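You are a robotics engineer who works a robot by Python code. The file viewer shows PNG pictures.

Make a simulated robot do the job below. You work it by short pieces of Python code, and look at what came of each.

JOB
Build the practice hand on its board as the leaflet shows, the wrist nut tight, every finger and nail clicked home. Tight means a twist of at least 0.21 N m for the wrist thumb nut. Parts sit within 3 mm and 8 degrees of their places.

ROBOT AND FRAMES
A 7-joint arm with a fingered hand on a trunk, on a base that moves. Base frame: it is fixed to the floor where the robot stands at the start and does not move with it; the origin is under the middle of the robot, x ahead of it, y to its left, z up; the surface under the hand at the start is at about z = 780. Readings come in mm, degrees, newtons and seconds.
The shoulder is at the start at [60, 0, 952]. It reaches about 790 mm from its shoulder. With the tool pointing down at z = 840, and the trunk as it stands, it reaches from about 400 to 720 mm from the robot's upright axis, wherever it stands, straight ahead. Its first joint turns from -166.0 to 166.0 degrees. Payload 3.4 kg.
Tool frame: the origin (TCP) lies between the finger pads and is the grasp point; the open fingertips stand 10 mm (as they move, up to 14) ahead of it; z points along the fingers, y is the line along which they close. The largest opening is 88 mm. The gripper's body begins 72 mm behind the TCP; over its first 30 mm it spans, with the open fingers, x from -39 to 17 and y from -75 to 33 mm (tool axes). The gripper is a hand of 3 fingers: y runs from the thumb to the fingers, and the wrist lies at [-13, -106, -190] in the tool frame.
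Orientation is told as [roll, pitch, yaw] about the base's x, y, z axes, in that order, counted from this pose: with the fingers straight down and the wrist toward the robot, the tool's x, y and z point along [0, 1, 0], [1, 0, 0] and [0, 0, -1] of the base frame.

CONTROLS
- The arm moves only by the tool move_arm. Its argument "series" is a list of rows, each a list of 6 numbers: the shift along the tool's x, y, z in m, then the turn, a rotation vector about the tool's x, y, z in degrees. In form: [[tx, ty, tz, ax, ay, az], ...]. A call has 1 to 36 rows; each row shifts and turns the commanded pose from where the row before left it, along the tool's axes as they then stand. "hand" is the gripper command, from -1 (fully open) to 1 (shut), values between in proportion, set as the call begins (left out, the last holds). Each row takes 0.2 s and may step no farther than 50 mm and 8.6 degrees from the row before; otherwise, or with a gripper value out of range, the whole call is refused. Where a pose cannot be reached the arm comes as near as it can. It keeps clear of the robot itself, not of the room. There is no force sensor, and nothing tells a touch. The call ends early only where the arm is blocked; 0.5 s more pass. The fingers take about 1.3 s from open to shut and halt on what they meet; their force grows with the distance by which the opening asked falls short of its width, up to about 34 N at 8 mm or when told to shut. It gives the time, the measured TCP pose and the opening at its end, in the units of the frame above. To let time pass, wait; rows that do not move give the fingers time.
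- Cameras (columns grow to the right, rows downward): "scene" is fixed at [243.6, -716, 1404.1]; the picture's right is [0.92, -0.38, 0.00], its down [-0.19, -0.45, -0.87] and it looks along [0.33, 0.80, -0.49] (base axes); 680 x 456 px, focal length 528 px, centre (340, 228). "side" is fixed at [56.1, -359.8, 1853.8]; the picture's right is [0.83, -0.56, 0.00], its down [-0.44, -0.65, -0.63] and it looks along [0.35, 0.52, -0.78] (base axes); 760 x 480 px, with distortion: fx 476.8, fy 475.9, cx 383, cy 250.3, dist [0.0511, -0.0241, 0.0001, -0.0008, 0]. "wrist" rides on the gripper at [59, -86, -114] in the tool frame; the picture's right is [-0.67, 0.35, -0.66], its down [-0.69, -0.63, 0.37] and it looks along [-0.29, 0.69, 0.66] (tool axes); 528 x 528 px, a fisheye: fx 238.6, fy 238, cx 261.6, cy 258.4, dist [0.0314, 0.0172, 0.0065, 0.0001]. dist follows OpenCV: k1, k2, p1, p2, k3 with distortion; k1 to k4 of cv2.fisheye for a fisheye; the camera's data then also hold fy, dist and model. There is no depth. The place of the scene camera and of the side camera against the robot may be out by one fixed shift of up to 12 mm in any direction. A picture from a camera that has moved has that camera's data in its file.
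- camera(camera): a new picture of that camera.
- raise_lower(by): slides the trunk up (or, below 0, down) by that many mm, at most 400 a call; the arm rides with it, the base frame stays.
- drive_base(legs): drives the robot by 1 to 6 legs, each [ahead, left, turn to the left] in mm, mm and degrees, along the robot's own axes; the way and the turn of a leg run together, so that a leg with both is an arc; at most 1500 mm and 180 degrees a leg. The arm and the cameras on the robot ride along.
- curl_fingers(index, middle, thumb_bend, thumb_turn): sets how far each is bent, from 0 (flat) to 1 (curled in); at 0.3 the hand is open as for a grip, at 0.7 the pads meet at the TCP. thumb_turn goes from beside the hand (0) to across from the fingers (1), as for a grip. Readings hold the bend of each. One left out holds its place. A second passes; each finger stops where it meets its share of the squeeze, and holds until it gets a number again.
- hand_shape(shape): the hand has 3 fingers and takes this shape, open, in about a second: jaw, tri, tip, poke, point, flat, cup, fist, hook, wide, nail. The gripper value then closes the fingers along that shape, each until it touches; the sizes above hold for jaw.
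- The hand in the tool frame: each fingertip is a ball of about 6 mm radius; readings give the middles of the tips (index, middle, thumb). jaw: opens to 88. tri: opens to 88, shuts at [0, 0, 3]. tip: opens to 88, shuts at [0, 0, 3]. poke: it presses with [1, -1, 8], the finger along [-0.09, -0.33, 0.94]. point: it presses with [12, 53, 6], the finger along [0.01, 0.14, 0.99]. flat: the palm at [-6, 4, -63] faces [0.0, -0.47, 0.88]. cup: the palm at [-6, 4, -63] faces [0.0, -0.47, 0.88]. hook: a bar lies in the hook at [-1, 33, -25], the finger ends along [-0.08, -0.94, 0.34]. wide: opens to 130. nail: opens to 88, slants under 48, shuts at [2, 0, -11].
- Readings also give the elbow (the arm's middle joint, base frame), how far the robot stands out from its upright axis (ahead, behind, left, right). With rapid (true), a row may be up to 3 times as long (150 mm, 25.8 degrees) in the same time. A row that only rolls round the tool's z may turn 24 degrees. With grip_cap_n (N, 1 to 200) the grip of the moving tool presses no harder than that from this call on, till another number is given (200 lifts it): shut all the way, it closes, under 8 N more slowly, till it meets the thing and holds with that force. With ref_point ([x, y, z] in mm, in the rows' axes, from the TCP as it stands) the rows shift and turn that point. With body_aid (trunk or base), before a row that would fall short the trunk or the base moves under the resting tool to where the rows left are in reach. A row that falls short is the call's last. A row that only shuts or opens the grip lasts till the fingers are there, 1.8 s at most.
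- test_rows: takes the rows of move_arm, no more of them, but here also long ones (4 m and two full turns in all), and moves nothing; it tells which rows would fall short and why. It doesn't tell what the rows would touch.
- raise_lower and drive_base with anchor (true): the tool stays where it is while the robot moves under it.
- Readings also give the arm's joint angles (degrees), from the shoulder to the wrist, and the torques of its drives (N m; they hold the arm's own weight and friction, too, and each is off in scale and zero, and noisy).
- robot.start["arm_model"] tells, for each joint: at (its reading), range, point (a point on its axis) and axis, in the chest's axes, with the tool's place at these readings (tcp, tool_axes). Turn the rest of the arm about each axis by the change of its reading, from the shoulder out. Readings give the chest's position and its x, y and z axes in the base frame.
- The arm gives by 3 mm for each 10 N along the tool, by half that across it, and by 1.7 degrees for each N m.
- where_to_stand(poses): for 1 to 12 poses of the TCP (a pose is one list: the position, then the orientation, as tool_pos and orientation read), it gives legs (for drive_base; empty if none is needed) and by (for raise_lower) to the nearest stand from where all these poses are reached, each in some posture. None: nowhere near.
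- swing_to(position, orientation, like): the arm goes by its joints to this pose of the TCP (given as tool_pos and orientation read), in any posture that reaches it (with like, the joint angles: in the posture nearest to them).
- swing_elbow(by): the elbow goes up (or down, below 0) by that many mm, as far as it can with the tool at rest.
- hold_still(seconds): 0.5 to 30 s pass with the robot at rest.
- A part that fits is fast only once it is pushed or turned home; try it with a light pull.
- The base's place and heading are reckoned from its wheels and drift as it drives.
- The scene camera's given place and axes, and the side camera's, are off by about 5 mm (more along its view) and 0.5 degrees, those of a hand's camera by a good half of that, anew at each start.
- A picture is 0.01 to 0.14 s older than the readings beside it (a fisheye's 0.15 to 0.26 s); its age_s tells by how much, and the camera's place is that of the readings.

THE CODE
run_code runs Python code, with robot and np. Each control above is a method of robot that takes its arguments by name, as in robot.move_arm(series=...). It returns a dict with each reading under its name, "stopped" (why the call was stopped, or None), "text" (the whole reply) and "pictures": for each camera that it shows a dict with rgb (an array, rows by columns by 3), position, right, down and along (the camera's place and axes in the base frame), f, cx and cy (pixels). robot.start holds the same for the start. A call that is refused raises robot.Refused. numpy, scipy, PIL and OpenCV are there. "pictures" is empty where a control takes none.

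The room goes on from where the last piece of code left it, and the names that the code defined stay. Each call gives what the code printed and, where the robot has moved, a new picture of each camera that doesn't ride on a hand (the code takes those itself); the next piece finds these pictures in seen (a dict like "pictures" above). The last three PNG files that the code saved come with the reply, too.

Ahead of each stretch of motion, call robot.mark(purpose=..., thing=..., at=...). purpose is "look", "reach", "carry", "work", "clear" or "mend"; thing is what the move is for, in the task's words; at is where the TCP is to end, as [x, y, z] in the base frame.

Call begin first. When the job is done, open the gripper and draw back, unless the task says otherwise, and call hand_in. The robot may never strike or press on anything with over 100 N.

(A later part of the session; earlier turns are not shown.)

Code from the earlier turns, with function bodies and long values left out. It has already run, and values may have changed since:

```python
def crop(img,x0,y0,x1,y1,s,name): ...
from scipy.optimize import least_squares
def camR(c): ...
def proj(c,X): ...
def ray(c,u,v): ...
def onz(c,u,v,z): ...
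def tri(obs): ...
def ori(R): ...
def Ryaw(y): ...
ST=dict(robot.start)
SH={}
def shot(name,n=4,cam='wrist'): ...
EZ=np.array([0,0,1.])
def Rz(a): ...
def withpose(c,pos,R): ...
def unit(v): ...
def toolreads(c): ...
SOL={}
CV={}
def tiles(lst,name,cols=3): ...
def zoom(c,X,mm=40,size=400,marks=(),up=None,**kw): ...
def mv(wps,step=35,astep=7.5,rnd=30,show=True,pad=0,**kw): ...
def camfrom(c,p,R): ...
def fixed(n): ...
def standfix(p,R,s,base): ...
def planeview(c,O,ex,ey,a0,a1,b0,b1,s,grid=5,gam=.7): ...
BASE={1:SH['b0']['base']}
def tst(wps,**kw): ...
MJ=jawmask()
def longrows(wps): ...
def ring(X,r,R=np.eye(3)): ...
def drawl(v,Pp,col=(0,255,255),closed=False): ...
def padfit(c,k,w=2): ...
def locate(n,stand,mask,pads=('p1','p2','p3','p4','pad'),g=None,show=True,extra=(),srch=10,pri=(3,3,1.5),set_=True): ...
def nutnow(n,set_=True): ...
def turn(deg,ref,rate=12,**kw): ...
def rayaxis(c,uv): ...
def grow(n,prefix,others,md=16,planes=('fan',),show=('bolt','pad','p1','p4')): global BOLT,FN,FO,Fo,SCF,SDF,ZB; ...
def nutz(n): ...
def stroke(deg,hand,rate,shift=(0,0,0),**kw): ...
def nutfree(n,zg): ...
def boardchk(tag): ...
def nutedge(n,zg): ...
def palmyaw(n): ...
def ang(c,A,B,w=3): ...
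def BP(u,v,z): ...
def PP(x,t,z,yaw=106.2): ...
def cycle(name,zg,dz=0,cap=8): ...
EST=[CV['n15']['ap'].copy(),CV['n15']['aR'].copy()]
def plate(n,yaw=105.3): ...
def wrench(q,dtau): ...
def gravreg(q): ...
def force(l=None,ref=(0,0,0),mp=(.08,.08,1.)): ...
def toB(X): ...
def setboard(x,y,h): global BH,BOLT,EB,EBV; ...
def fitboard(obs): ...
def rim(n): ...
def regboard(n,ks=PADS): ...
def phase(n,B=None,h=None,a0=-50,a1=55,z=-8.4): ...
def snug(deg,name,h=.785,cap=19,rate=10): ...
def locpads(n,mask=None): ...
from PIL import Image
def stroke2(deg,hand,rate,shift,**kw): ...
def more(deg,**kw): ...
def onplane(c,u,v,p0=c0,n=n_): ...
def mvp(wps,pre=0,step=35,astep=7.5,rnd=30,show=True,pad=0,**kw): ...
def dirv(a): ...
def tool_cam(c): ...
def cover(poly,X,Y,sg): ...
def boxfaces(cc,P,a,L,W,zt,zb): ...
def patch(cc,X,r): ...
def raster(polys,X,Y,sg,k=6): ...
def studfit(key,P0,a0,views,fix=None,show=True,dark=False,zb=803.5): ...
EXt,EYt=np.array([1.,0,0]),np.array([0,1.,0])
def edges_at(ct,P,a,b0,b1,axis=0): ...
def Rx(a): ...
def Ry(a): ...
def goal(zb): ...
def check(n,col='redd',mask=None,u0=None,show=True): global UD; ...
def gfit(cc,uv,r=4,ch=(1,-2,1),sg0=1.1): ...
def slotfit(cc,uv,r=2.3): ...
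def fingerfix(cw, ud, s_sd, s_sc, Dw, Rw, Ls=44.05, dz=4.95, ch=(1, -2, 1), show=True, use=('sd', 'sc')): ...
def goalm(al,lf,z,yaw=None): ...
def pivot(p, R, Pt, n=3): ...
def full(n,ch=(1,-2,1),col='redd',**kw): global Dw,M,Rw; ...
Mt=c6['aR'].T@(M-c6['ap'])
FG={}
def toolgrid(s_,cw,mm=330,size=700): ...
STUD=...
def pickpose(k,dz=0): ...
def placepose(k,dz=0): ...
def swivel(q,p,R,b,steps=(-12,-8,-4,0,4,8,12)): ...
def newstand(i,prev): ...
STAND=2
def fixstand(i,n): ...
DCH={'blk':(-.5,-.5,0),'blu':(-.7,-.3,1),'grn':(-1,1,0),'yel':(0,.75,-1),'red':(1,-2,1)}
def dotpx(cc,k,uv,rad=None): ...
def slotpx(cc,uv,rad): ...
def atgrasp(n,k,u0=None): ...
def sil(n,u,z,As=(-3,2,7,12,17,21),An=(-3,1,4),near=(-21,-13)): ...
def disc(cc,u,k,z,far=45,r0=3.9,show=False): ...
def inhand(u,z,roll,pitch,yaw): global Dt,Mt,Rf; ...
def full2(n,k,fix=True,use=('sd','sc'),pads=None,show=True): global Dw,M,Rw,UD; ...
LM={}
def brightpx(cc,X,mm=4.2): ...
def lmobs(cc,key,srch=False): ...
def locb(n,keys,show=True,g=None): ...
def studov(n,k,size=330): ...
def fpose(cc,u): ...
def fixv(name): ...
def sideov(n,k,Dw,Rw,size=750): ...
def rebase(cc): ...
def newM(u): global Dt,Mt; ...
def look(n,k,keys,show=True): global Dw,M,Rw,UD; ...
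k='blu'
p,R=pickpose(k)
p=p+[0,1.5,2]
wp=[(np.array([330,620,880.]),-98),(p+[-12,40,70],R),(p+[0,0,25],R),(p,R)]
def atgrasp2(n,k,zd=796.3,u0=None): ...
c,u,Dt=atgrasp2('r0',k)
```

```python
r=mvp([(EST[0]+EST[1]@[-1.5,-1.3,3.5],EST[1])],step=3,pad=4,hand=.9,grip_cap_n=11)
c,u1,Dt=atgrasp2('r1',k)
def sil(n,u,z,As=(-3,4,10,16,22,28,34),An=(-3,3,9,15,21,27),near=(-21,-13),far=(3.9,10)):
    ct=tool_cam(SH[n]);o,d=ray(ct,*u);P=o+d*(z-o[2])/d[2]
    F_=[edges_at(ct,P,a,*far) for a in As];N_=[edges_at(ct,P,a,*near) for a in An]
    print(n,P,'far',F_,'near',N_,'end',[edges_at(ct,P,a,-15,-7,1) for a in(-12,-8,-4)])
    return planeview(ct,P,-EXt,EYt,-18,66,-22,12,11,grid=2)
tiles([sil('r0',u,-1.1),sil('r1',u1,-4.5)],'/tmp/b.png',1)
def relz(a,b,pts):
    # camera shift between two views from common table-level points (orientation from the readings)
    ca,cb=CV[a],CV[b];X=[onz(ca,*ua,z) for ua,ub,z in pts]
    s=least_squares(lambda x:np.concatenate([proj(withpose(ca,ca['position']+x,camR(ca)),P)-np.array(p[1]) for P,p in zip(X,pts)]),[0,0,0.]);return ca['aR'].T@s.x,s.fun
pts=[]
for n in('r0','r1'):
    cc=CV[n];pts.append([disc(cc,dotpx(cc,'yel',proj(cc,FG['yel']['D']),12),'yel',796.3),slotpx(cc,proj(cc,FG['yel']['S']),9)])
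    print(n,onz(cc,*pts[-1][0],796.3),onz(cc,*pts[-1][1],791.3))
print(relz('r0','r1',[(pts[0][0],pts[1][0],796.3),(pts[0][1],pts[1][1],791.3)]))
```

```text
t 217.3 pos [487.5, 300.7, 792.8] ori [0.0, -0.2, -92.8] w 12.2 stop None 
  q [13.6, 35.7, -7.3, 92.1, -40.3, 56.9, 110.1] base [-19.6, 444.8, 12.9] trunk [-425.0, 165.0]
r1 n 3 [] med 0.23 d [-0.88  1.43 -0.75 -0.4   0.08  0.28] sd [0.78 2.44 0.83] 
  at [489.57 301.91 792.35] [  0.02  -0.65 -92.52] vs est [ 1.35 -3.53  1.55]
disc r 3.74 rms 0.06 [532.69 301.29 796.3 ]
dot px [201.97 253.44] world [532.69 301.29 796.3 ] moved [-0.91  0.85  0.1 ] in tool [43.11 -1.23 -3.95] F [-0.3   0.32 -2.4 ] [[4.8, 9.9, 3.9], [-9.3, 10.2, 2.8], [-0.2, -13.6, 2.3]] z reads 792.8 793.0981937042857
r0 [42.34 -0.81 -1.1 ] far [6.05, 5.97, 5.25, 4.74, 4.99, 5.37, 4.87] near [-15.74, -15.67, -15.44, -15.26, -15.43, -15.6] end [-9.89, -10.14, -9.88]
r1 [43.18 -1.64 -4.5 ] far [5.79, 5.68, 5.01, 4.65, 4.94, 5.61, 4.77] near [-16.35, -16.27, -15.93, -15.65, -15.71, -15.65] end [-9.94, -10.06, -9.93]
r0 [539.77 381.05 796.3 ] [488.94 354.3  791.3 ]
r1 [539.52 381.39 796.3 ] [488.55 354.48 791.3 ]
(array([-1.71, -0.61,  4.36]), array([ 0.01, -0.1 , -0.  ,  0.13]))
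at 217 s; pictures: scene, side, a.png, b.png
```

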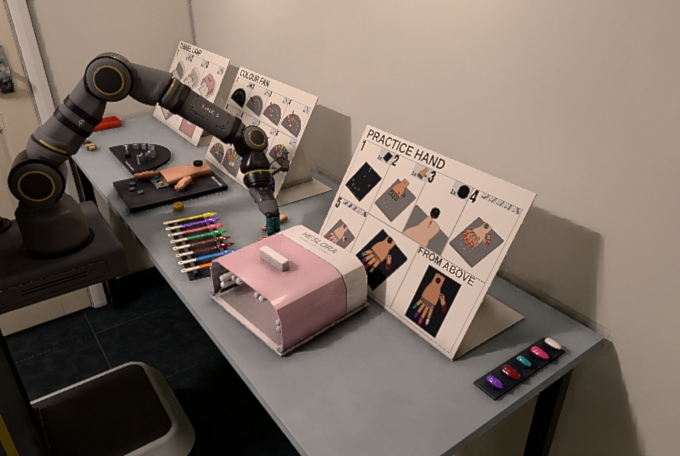

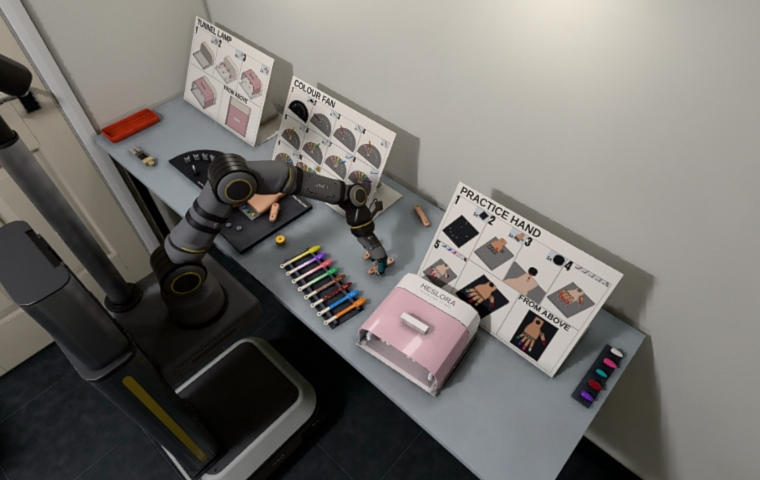

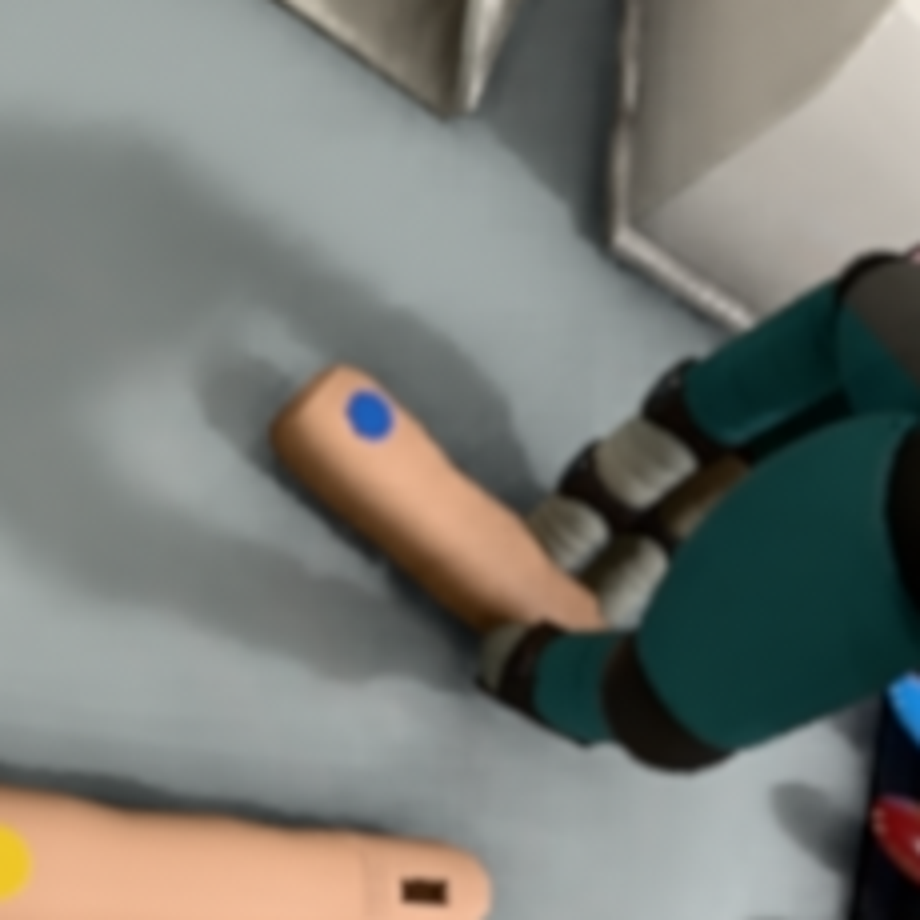

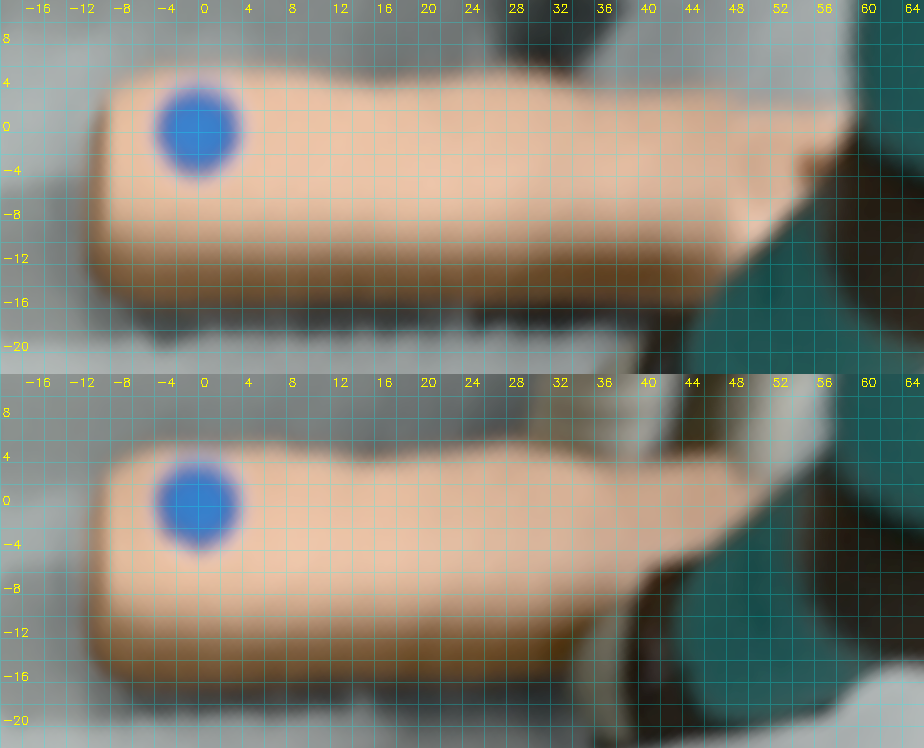

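```python
UD=u1;inhand(u1,-4.3,3,2,0.9)
stud,aS=STUD[k]
EST[0]=np.array([489.6,301.9,791.3]);EST[1]=Ryaw(-92.75)
p,R=goalm(0,0,829)
wp=[(EST[0]+[0,0,40],EST[1]),(np.array([440,420,872.]),-92),(np.array([300,620,875.]),-91),(p+[5,-14,24],R),(p,R)]
tst(wp,step=38,rnd=20)
robot.mark(purpose='carry',thing='ring finger (blue dot)',at=[float(v) for v in p])
mv(wp,step=38,rnd=20);F0=force()[0]
LM['dblk']=('dot',np.array([273.55,725.65,820.3]),'blk')
print('k7 black dot',tri([(CV['k7'],*disc(CV['k7'],proj(CV['k7'],LM['dblk'][1]),'blk',820.3)),(CV['k5'],236.23,281.61)]),onz(CV['k7'],*disc(CV['k7'],proj(CV['k7'],LM['dblk'][1]),'blk',820.3),820.3))
SOL[('s',2)]=SOL[('s',2)]+[-1.2,2.5,0]
c=look('r2',k,['bolt','dred','sred','stgrn'])
Image.fromarray(c['rgb']).resize((1056,1056),Image.BICUBIC).save('/tmp/b.png')
```

```text
Dt [43.15 -1.49 -4.3 ] Mt [44.8  -2.36 11.83]
16 every row is in reach
fingertips at the last pose, as now bent (base frame): [[233.0, 693.0, 839.0], [219.0, 693.0, 840.0], [229.0, 716.0, 840.0]]
t 221.1 pos [228.4, 704.0, 842.1] ori [-1.9, -3.5, -90.2] w 12.5 stop None 
  q [-31.5, 24.6, 21.7, 102.4, -21.7, 94.1, 163.3] base [-19.6, 444.8, 12.9] trunk [-425.0, 165.0]
k7 black dot (array([273.35, 725.21, 819.54]), [0.15, 0.15]) [273.81 725.51 820.3 ]
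r2 d [ 1.54 -0.21 -0.75 -0.25  0.03 -0.53] sd [0.49 0.52 0.55] {'bolt': (0.14, -0.01), 'dred': (-0.35, -0.09), 'sred': (-0.37, -0.17), 'stgrn': (9.54, 3.25)} 
  at [231.6  706.16 841.18] [ -1.95  -3.77 -90.8 ] vs est [ 0.83  2.79 -1.27]
dot px [198.89 254.87] tool [44.03 -3.84 -4.3 ] mouth al -1.81 lf -4.38 z 827.52 dF [0. 0. 0.] w 12.5
at 221 s; pictures: scene, side, a.png, b.png
```

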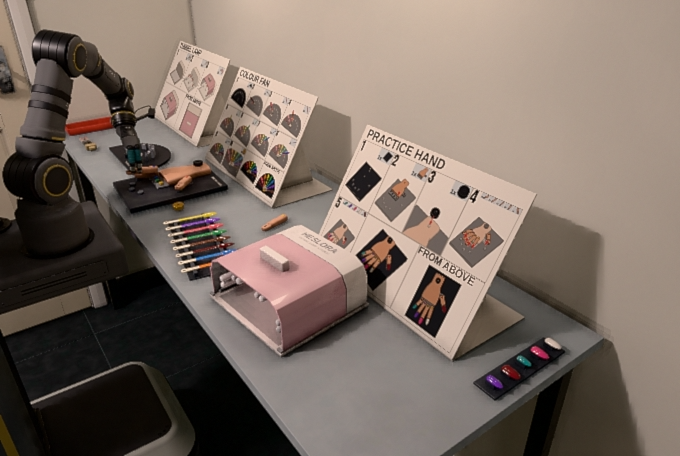

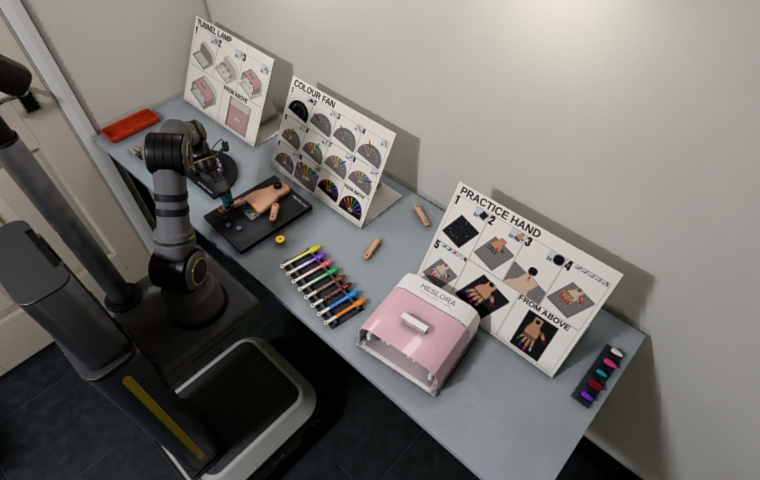

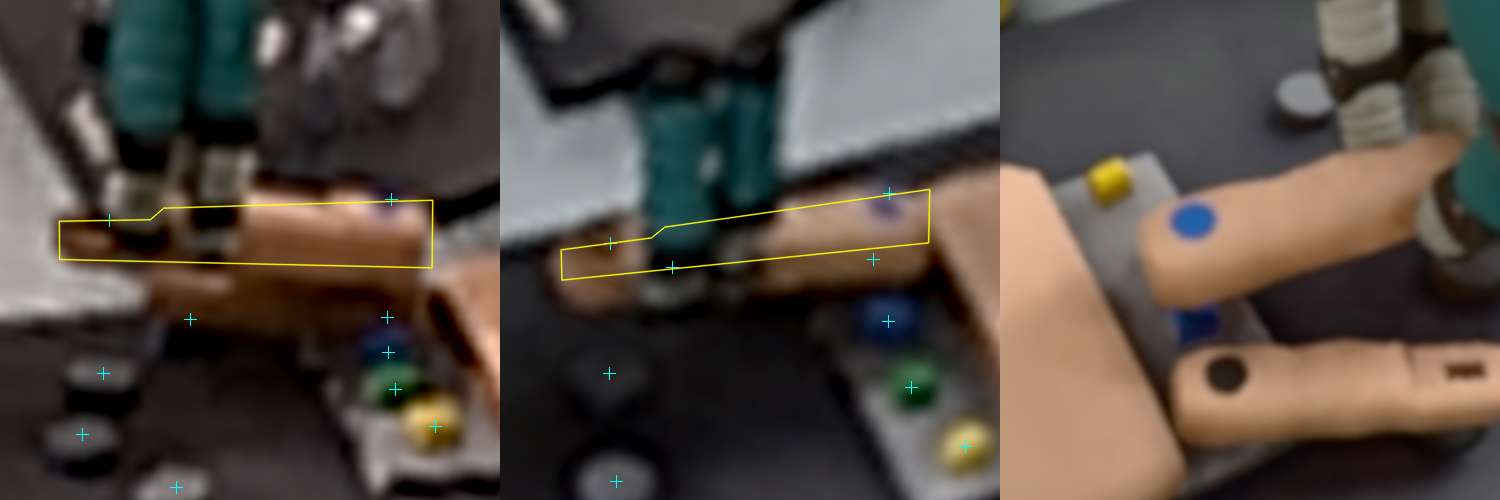

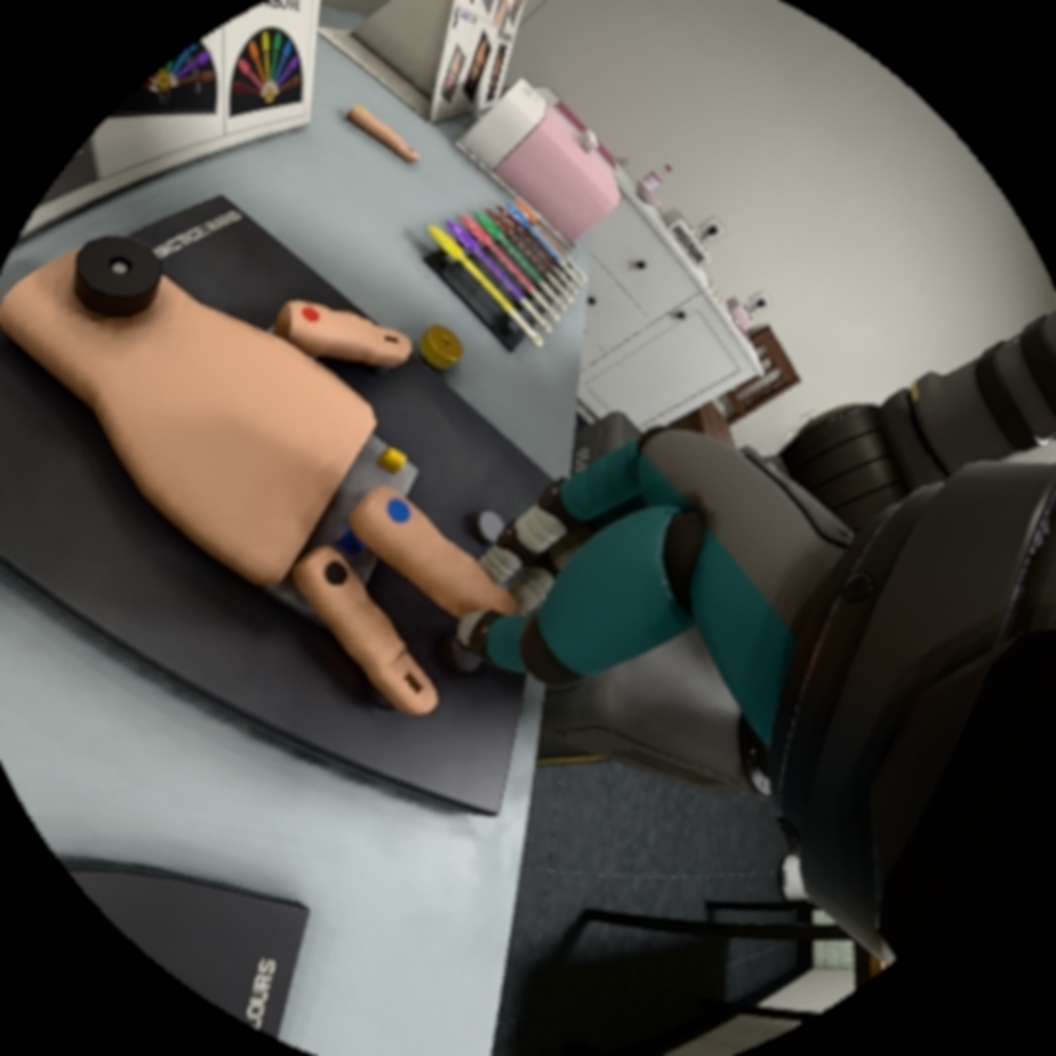

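```python
c=locb('r2',['bolt','dred','sred','styel','dblk']);Dw,Rw,M=fpose(c,UD)
ub=slotpx(c,(206.5,341),6);print('black slot',[onz(c,*ub,z) for z in(815,815.5,816)],'expected',LM['dblk'][1]+44*dirv(167.6))
shot('scr2',24,'scene');shot('sdr2',24,'side');s1=fixed('scr2');s2=fixed('sdr2')
for nm,s_ in(('sd',s2),('sc',s1)):
    for kk,X,ch in(('yel',STUD['yel'][0]-[0,0,3],(.5,.5,-1)),('grn',STUD['grn'][0]-[0,0,3],(-.7,1,-.3)),('blu',STUD['blu'][0]-[0,0,3],(-.7,-.3,1)),('dred',LM['dred'][1],(1,-2,1)),('DOT',Dw,(-.7,-.3,1)),('DOT',Dw,(-.5,-.5,0)),('DOT',Dw,(-1,0,0))):
        q=proj(s_,X);g=gfit(s_,q+[-.3,0],3,ch);print(nm,kk,np.round(g[0]-q,2),np.round(g[1],2),round(g[2]),round(g[3],1))
    print(' px per mm along,left,up',[np.round(proj(s_,Dw+e)-proj(s_,Dw),3) for e in(dirv(aS),dirv(aS+90),EZ)])
tiles(sideov('r2',k,Dw,Rw,750),'/tmp/a.png',2)
Image.fromarray(sil('r2',UD,-4.3)).save('/tmp/b.png')
```

```text
r2 d [-0.14 -0.49  0.34  0.23 -0.31  0.11] sd [0.12 0.23 0.42] {'bolt': (-0.05, 0.03), 'dred': (0.11, 0.1), 'sred': (-0.04, -0.01), 'styel': (0.24, -0.42), 'dblk': (-0.09, -0.0)} 
  at [229.92 705.89 842.27] [ -1.62  -3.3  -90.17] vs est [-0.85  2.51 -0.19]
dot px [198.89 254.87] tool [44.03 -3.84 -4.3 ] mouth al -0.18 lf -4.75 z 828.90 dF [0. 0. 0.] w 12.5
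black slot [array([230.12, 735.01, 815.  ]), array([230.34, 735.24, 815.5 ]), array([230.56, 735.47, 816.  ])] expected [230.58 735.1  820.3 ]
sd yel [-0.21  0.03] [1.47 1.52] 75 1.8
sd grn [-0.22 -0.33] [1.53 1.52] 34 0.7
sd blu [ 0.19 -0.59] [2.44 1.89] 62 2.1
sd dred [-0.17 -0.41] [1.49 1.42] 33 0.8
sd DOT [0.64 1.18] [1.42 1.76] 40 1.9
sd DOT [-3.   -0.71] [2.54 0.91] 59 11.6
sd DOT [-2.93 -0.71] [2.54 0.93] 63 12.3
 px per mm along,left,up [array([-0.32,  0.14]), array([0.14, 0.2 ]), array([-0.08, -0.24])]
sc yel [-0.6  -0.55] [1.79 1.6 ] 87 1.3
sc grn [-0.5  -0.85] [1.52 1.56] 35 1.0
sc blu [-0.25 -0.68] [1.97 1.69] 46 1.0
sc dred [ 0.03 -0.39] [1.44 1.45] 24 1.3
sc DOT [0.27 0.29] [1.22 1.39] 30 3.7
sc DOT [-3.58 -1.02] [3.34 1.12] 91 17.8
sc DOT [ 1.77 -2.58] [3.28 0.42] -98 23.8
 px per mm along,left,up [array([-0.38,  0.06]), array([0.04, 0.13]), array([-0.06, -0.34])]
r2 [44.03 -3.84 -4.3 ] far [5.51, 5.79, 5.34, 4.92, 5.68, 6.53, 5.57] near [-16.27, -16.03, -15.59, -15.01, -14.92, -14.73] end [-9.58, -9.83, -9.84]
at 221 s; pictures: a.png, b.png
```

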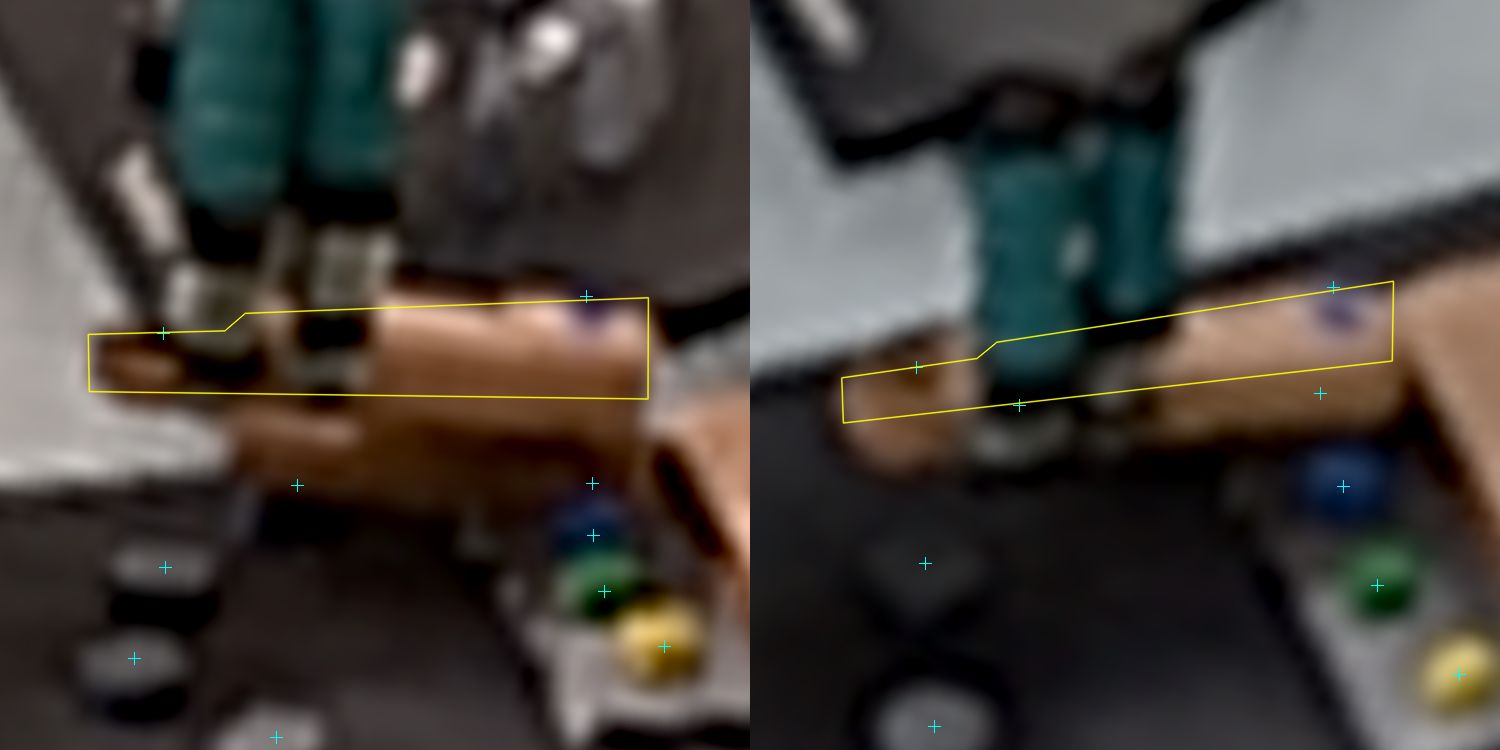

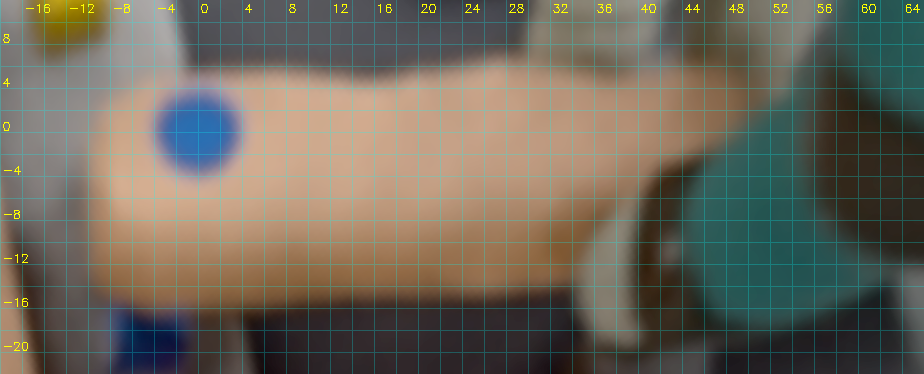

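```python
LM['sblk']=('slot',onz(c,*ub,815.4))
inhand(UD,-1.1,3,-2.2,0.9);rebase(c);fpose(c,UD)
p,R=goalm(0.2,0,814.5);print(p,ori(R))
wp=pivot(p,R,Mt,2);tst(wp,step=6,astep=3,rnd=0)
robot.mark(purpose='carry',thing='ring finger (blue dot)',at=[float(v) for v in p])
mv(wp,step=6,astep=3,rnd=0)
KB=['bolt','dred','sred','styel','dblk','sblk']
c=look('r3',k,KB,show=False)
def depth(n,k,cw,Dw,N=24):
    shot('sc'+n,N,'scene');shot('sd'+n,N,'side');d=unit(Dw-cw['position']);o=[]
    for nm,off in(('sd',(-.1,-.4)),('sc',(-.35,-.7))):
        s_=fixed(nm+n);q=proj(s_,Dw);g=gfit(s_,q+off,3,DCH[k]);e=g[0]-off-q;J=proj(s_,Dw+d)-q;o.append(e@J/(J@J));print(nm,'e',e,'t %.1f'%o[-1],'sg',g[1],'amp %.0f rms %.1f'%g[2:])
    return o
depth('r3',k,c,Dw)
tiles(sideov('r3',k,Dw,Rw,550)+[zoom(c,Dw+Rw@[-20,0,12],100,550,gam=.8)['im']],'/tmp/a.png',3)
```

```text
Dt [43.65 -1.49 -1.1 ] Mt [44.11 -2.34 15.11]
dot px [198.89 254.87] tool [43.65 -1.49 -1.1 ] mouth al 1.53 lf -2.23 z 825.81 dF [0. 0. 0.] w 12.5
[230.28 703.38 827.97] [  2.25  -2.97 -90.1 ]
4 every row is in reach
fingertips at the last pose, as now bent (base frame): [[234.0, 690.0, 826.0], [220.0, 690.0, 825.0], [229.0, 713.0, 826.0]]
t 223.1 pos [228.1, 701.1, 828.6] ori [2.0, -2.9, -90.1] w 12.5 stop None 
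  q [-32.9, 24.1, 21.4, 105.8, -23.7, 90.0, 167.3] base [-19.6, 444.8, 12.9] trunk [-425.0, 165.0]
r3 d [-0.74  0.9  -0.73  0.26 -0.1   0.06] sd [0.08 0.18 0.3 ] {'bolt': (-0.11, -0.02), 'dred': (0.12, 0.16), 'sred': (-0.04, -0.01), 'styel': (0.55, -0.39), 'dblk': (-0.04, 0.03), 'sblk': (-0.1, -0.14)} 
  at [229.52 704.56 827.61] [  2.09  -2.53 -90.06] vs est [-0.76  1.18 -0.36]
dot px [198.89 254.87] tool [43.65 -1.49 -1.1 ] mouth al 0.98 lf -1.32 z 814.03 dF [-0.14 -0.41  0.47] w 12.5
sd e [0.21 0.3 ] t 1.1 sg [1.26 1.38] amp 40 rms 3.5
sc e [ 0.33 -0.48] t -1.2 sg [1.17 1.13] amp 36 rms 4.6
at 223 s; pictures: scene, side, a.png
```

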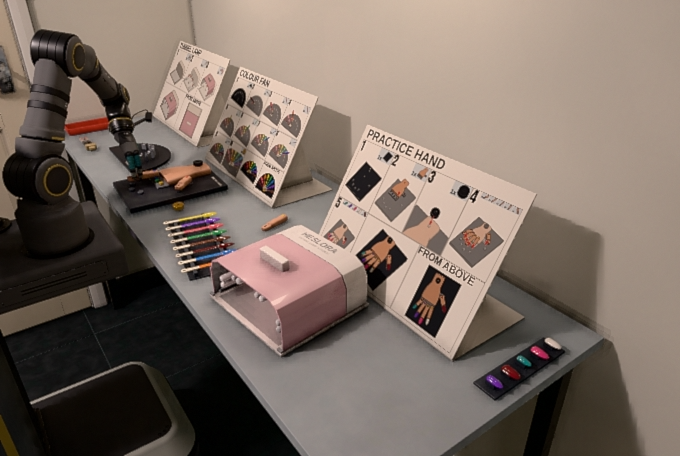

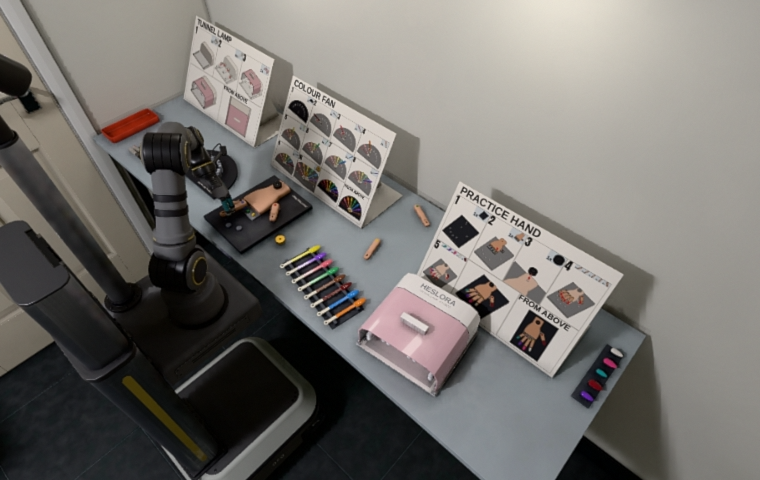

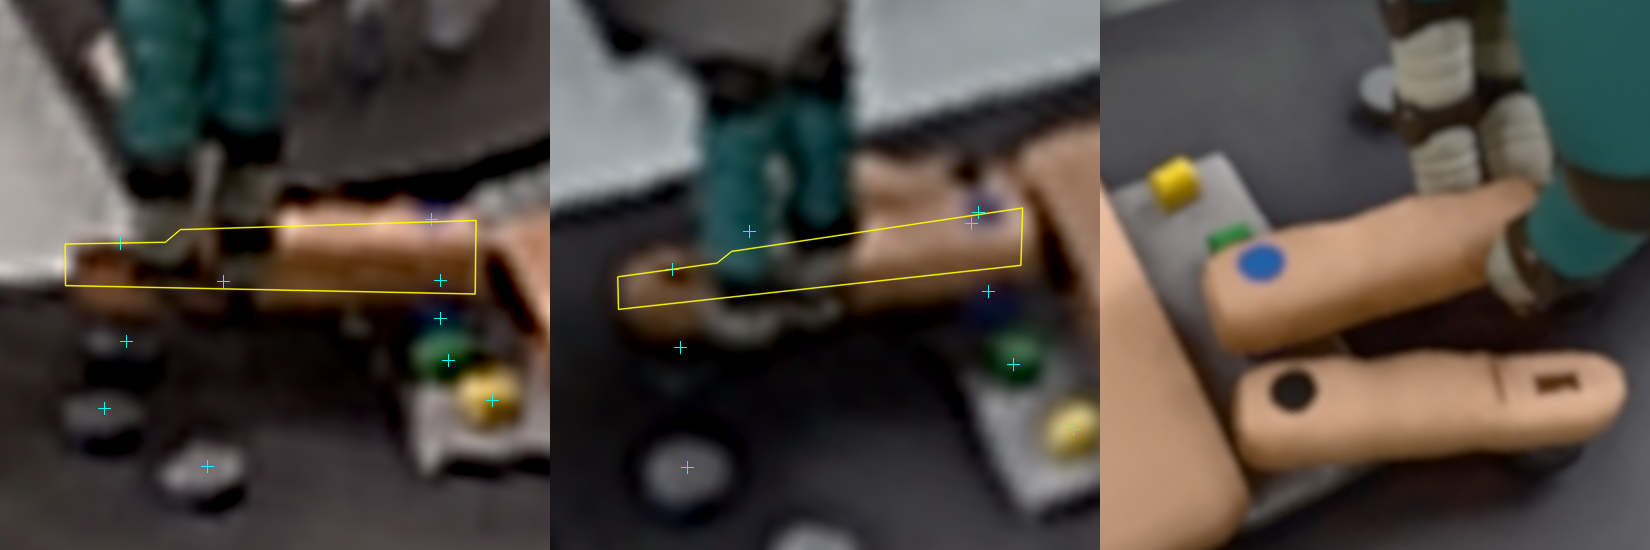

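```python
p=EST[0]+1.5*dirv(aS+90)-.7*dirv(aS)
robot.mark(purpose='work',thing='ring finger (blue dot)',at=[float(v) for v in p-[0,0,6]])
mv([(p,EST[1]),(p+[0,0,-5.3],EST[1])],step=2,rnd=0)
c=look('r4',k,KB)
```

```text
t 224.4 pos [228.9, 698.2, 823.9] ori [2.0, -2.9, -90.2] w 12.5 stop None 
  q [-32.8, 24.4, 21.2, 106.5, -23.9, 89.1, 167.4] base [-19.6, 444.8, 12.9] trunk [-425.0, 165.0]
r4 d [-0.77  1.79 -0.59  0.3  -0.13  0.12] sd [0.07 0.18 0.29] {'bolt': (-0.13, -0.01), 'dred': (0.14, 0.15), 'sred': (0.04, 0.06), 'styel': (0.34, -0.45), 'dblk': (-0.02, -0.0), 'sblk': (-0.16, -0.09)} 
  at [230.15 702.53 823.91] [  2.14  -2.55 -90.03] vs est [-0.85  0.64  1.24]
dot px [200.12 254.32] tool [43.28 -0.54 -1.1 ] mouth al 0.74 lf 1.64 z 810.40 dF [ 0.81 -0.59 -0.73] w 12.5
at 224 s; pictures: scene, side, a.png
```

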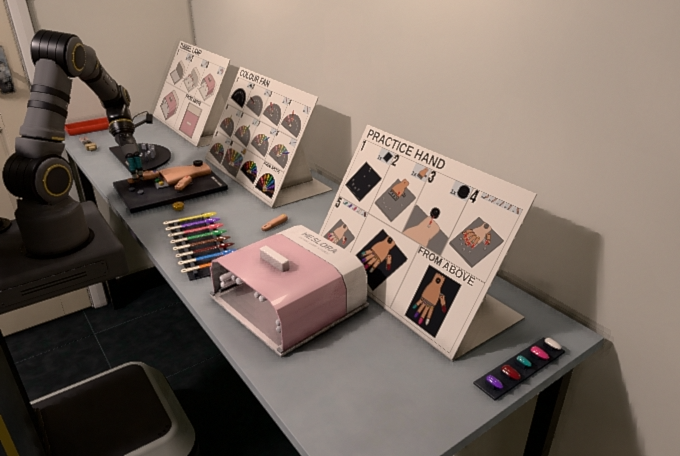

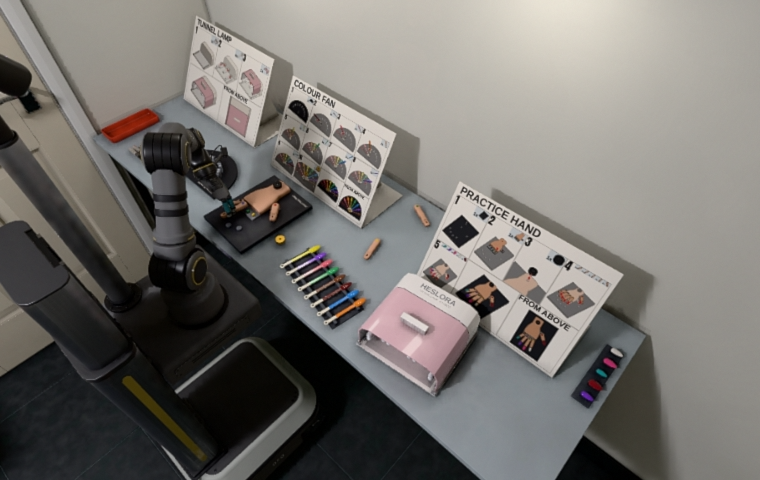

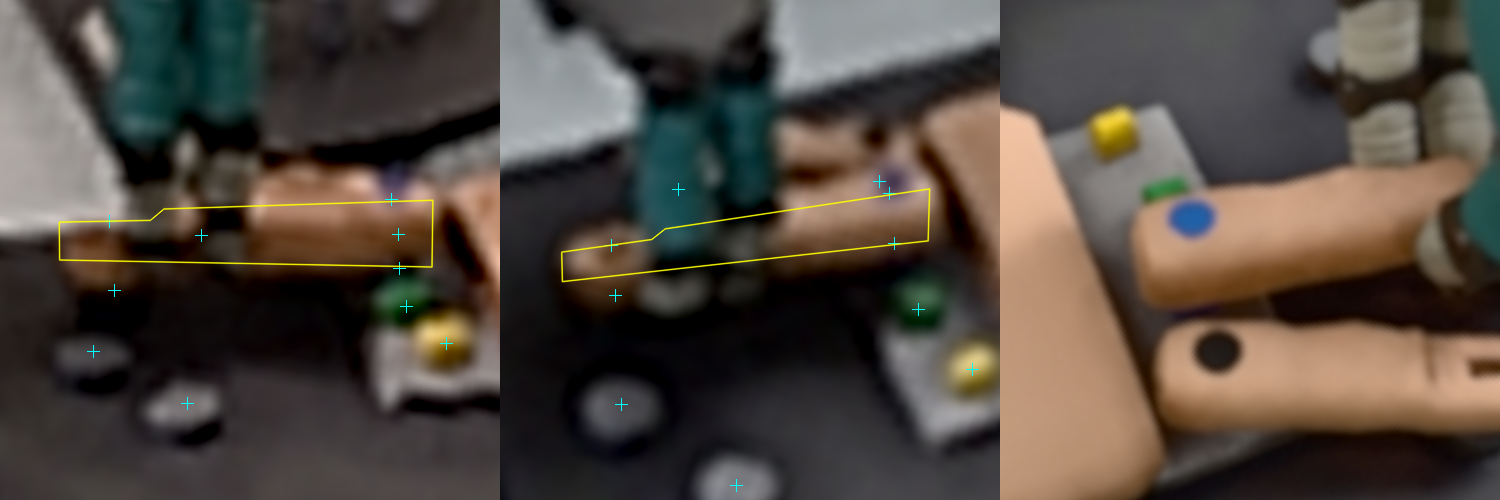

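```python
depth('r4',k,c,Dw)
Dt[2]=-2.35;fpose(c,UD)
Image.fromarray(np.vstack([sil('r3',(198.89,254.87),-1.1),sil('r4',UD,-2.35)])).save('/tmp/b.png')
tiles([studov(n,'blu',400) for n in('k7','r2','r3','r4')],'/tmp/a.png',4)
for n in('k7','k6'):print(studfit('blu',STUD['blu'][0],STUD['blu'][1],[n],fix={2:STUD['blu'][1],3:9,4:5,5:811.8,6:1.6},show=False,zb=805.0)[:2]-STUD['blu'][0][:2])
```

```text
sd e [-0.15 -0.35] t -1.1 sg [1.26 1.25] amp 38 rms 1.7
sc e [ 0.18 -1.45] t -4.0 sg [1.49 1.97] amp 45 rms 4.7
dot px [200.12 254.32] tool [43.43 -1.47 -2.35] mouth al 0.62 lf 0.66 z 811.61 dF [ 0.81 -0.59 -0.73] w 12.5
r3 [43.65 -1.49 -1.1 ] far [5.85, 5.96, 5.54, 5.05, 5.81, 6.68, 5.86] near [-17.5, -17.77, -16.21, -15.74, -15.61, -15.28] end [-9.96, -10.14, -10.18]
r4 [43.43 -1.47 -2.35] far [5.83, 5.81, 5.29, 4.88, 5.33, 6.02, 5.04] near [-17.91, -17.39, -16.49, -16.08, -16.0, -15.8] end [-10.4, -10.48, -10.42]
[0.43 0.18]
[ 0.04 -0.19]
at 224 s; pictures: b.png, a.png
```

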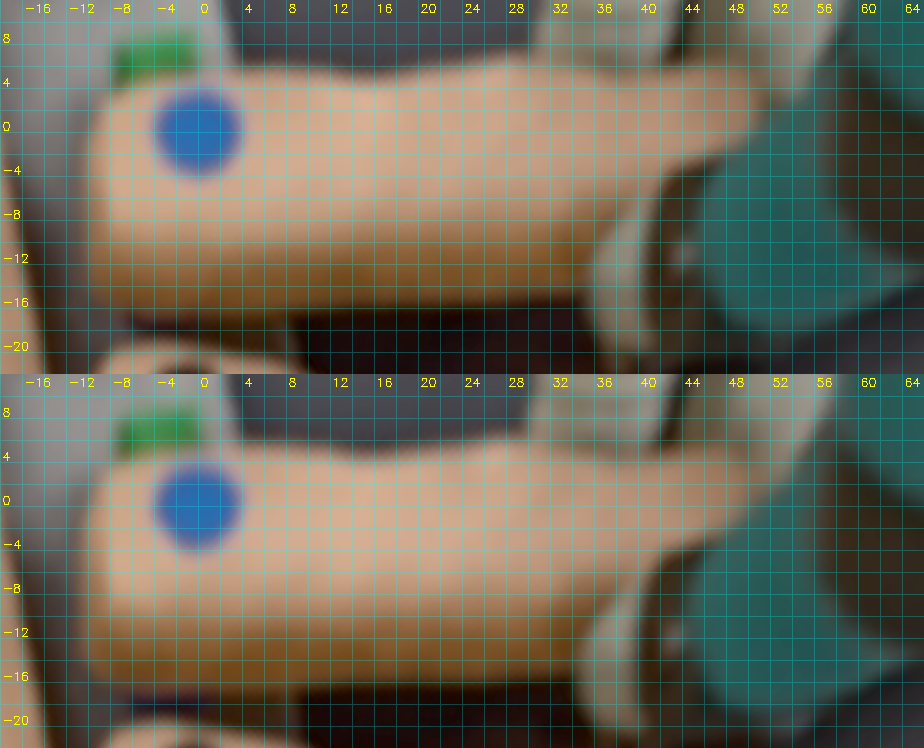

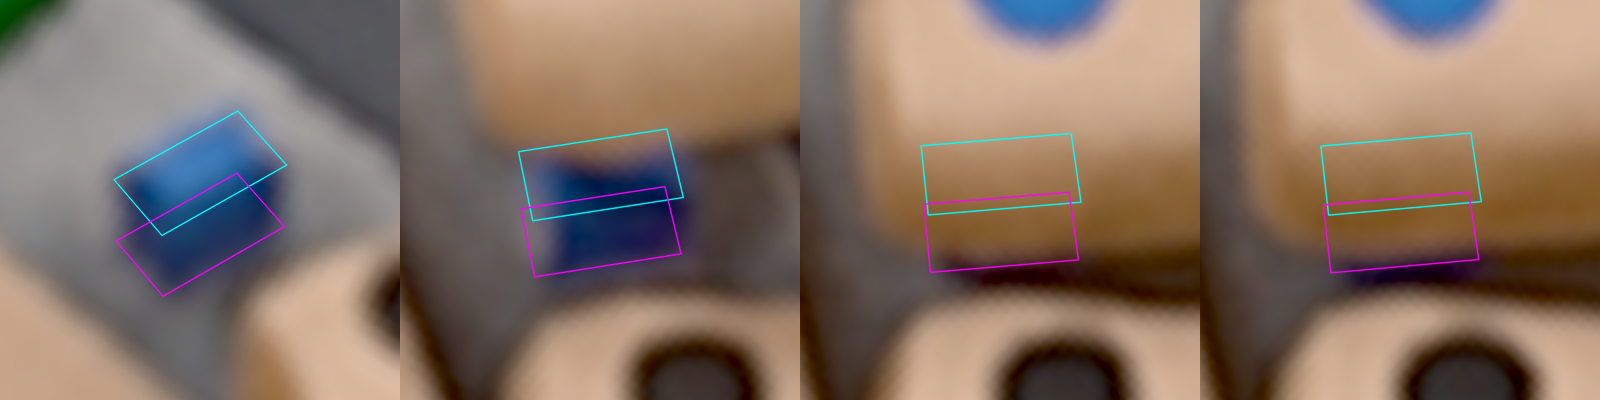

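```python
p=EST[0]-1.2*dirv(aS+90)+.2*dirv(aS)
mv([(p+[0,0,-.3],EST[1]),(p+[0,0,-1.2],EST[1])],step=1,rnd=0)
Dt[2]=-1.1
c=look('r5',k,KB);depth('r5',k,c,Dw)
```

```text
t 225.3 pos [229.4, 700.1, 822.1] ori [2.0, -2.9, -90.2] w 12.5 stop None 
  q [-33.0, 24.7, 21.2, 106.2, -23.9, 89.2, 167.6] base [-19.6, 444.8, 12.9] trunk [-425.0, 165.0]
r5 d [-1.22  0.23  0.01  0.29 -0.16  0.19] sd [0.07 0.18 0.29] {'bolt': (-0.03, 0.02), 'dred': (0.1, 0.07), 'sred': (-0.08, 0.01), 'styel': (0.32, -0.4), 'dblk': (-0.09, 0.03), 'sblk': (-0.02, -0.05)} 
  at [229.83 703.   822.24] [  2.18  -2.58 -90.05] vs est [-0.95 -0.08  0.77]
dot px [201.9  253.54] tool [42.74  0.83 -1.1 ] mouth al 1.61 lf 2.54 z 808.80 dF [ 0.73  0.2  -0.01] w 12.5
sd e [-0.38 -1.14] t -3.5 sg [1.33 1.25] amp 39 rms 1.6
sc e [-0.35 10.2 ] t 28.6 sg [4.32 6.13] amp 302 rms 7.1
at 225 s; pictures: scene, side, a.png
```

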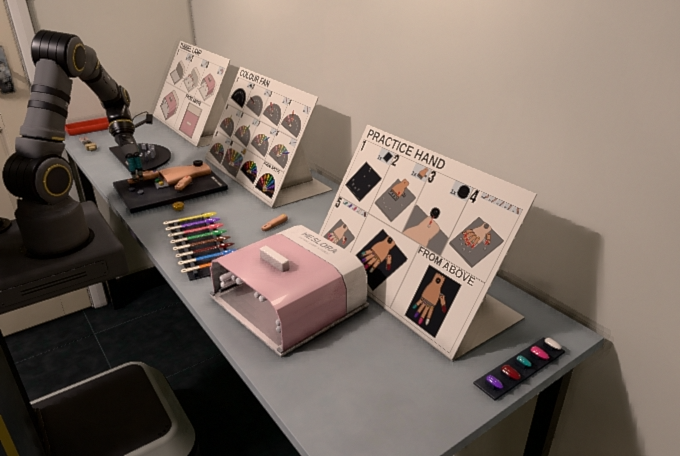

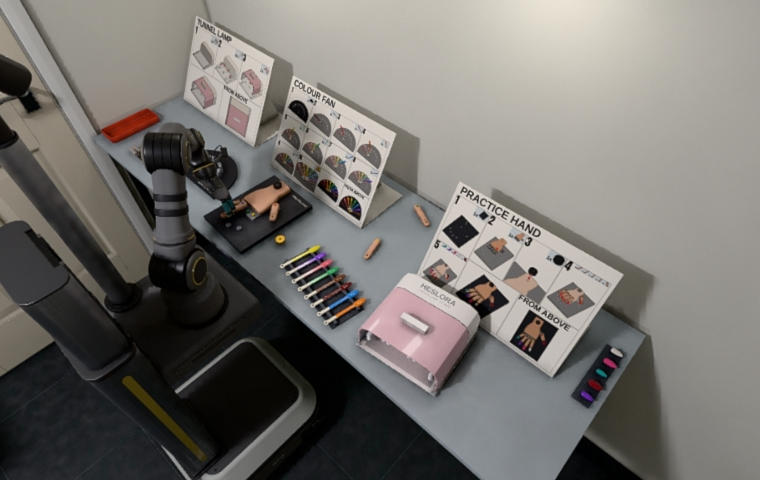

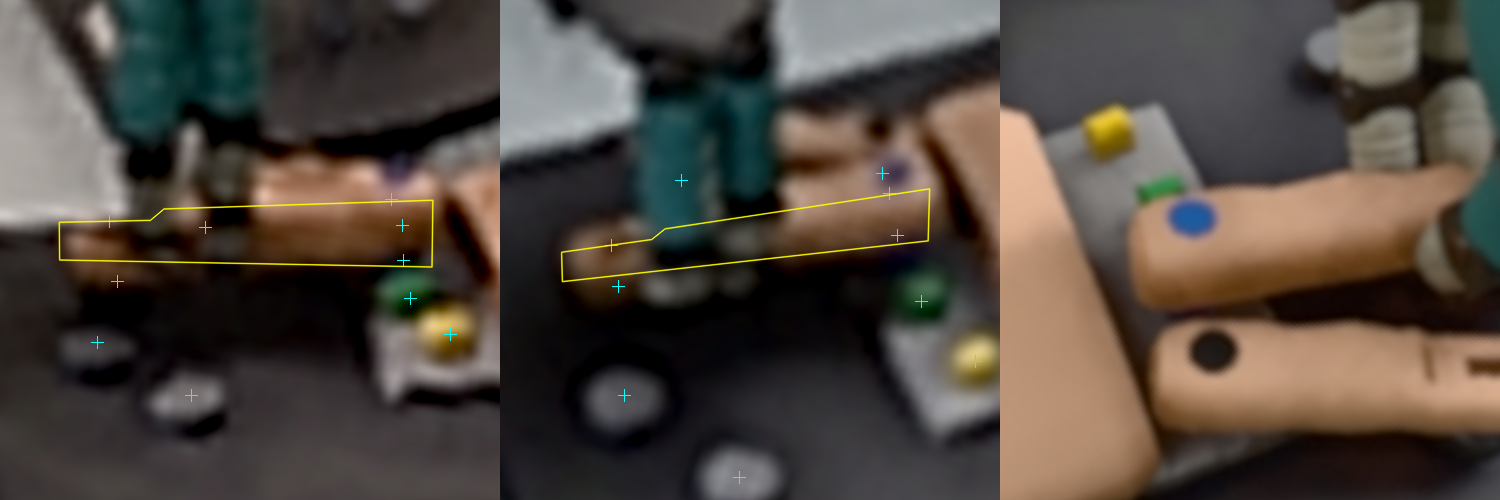

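```python
Rf=Rz(-.9)@Ry(1.6)@Rx(5.);Dt[2]=-4.0;newM(UD);fpose(c,UD)
def nudge(al=0,lf=0,dz=0,pitch=0,roll=0,yaw=0,n=2,step=1.5,**kw):
    # move the mouth by (al,lf,dz); turn the finger about it (pitch: base up, roll: top to the left, yaw: ccw)
    Q=Ryaw(aS-270);R=Q@Rz(-yaw)@Ry(pitch)@Rx(roll)@Q.T@EST[1];X=EST[0]+EST[1]@Mt+al*dirv(aS)+lf*dirv(aS+90)+[0,0,dz]
    return mv(pivot(X-R@Mt,R,Mt,n),step=step,astep=2,rnd=0,**kw)
robot.mark(purpose='mend',thing='ring finger (blue dot)',at=[float(v) for v in EST[0]])
nudge(al=.1,lf=1.1,dz=-.8,pitch=-3.5,roll=-2)
c=look('r6',k,KB);depth('r6',k,c,Dw)
```

```text
dot px [201.9  253.54] tool [43.11 -1.36 -4.  ] mouth al 0.24 lf -0.34 z 811.73 dF [ 0.73  0.2  -0.01] w 12.5
t 226.5 pos [229.9, 699.2, 823.9] ori [-1.6, -5.0, -89.9] w 12.1 stop None 
  q [-32.4, 27.0, 20.9, 103.3, -23.0, 92.5, 164.6] base [-19.6, 444.8, 12.9] trunk [-425.0, 165.0]
r6 d [-1.59  0.96 -1.15  0.48 -0.53  0.01] sd [0.08 0.2  0.31] {'bolt': (-0.16, 0.01), 'dred': (0.2, 0.11), 'sred': (0.0, 0.12), 'styel': (0.4, -0.44), 'dblk': (-0.08, -0.02), 'sblk': (0.03, -0.07)} 
  at [230.43 702.41 823.17] [ -1.08  -4.49 -89.95] vs est [-0.99  0.06 -0.28]
dot px [203.42 253.97] tool [42.23 -0.8  -4.  ] mouth al 1.22 lf 1.26 z 810.12 dF [ 0.13 -0.    0.41] w 12.1
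sd e [-0.08 -0.58] t -1.7 sg [1.26 1.18] amp 35 rms 1.4
sc e [ 0.16 -2.68] t -7.7 sg [3.27 2.39] amp 129 rms 4.0
at 227 s; pictures: scene, side, a.png
```

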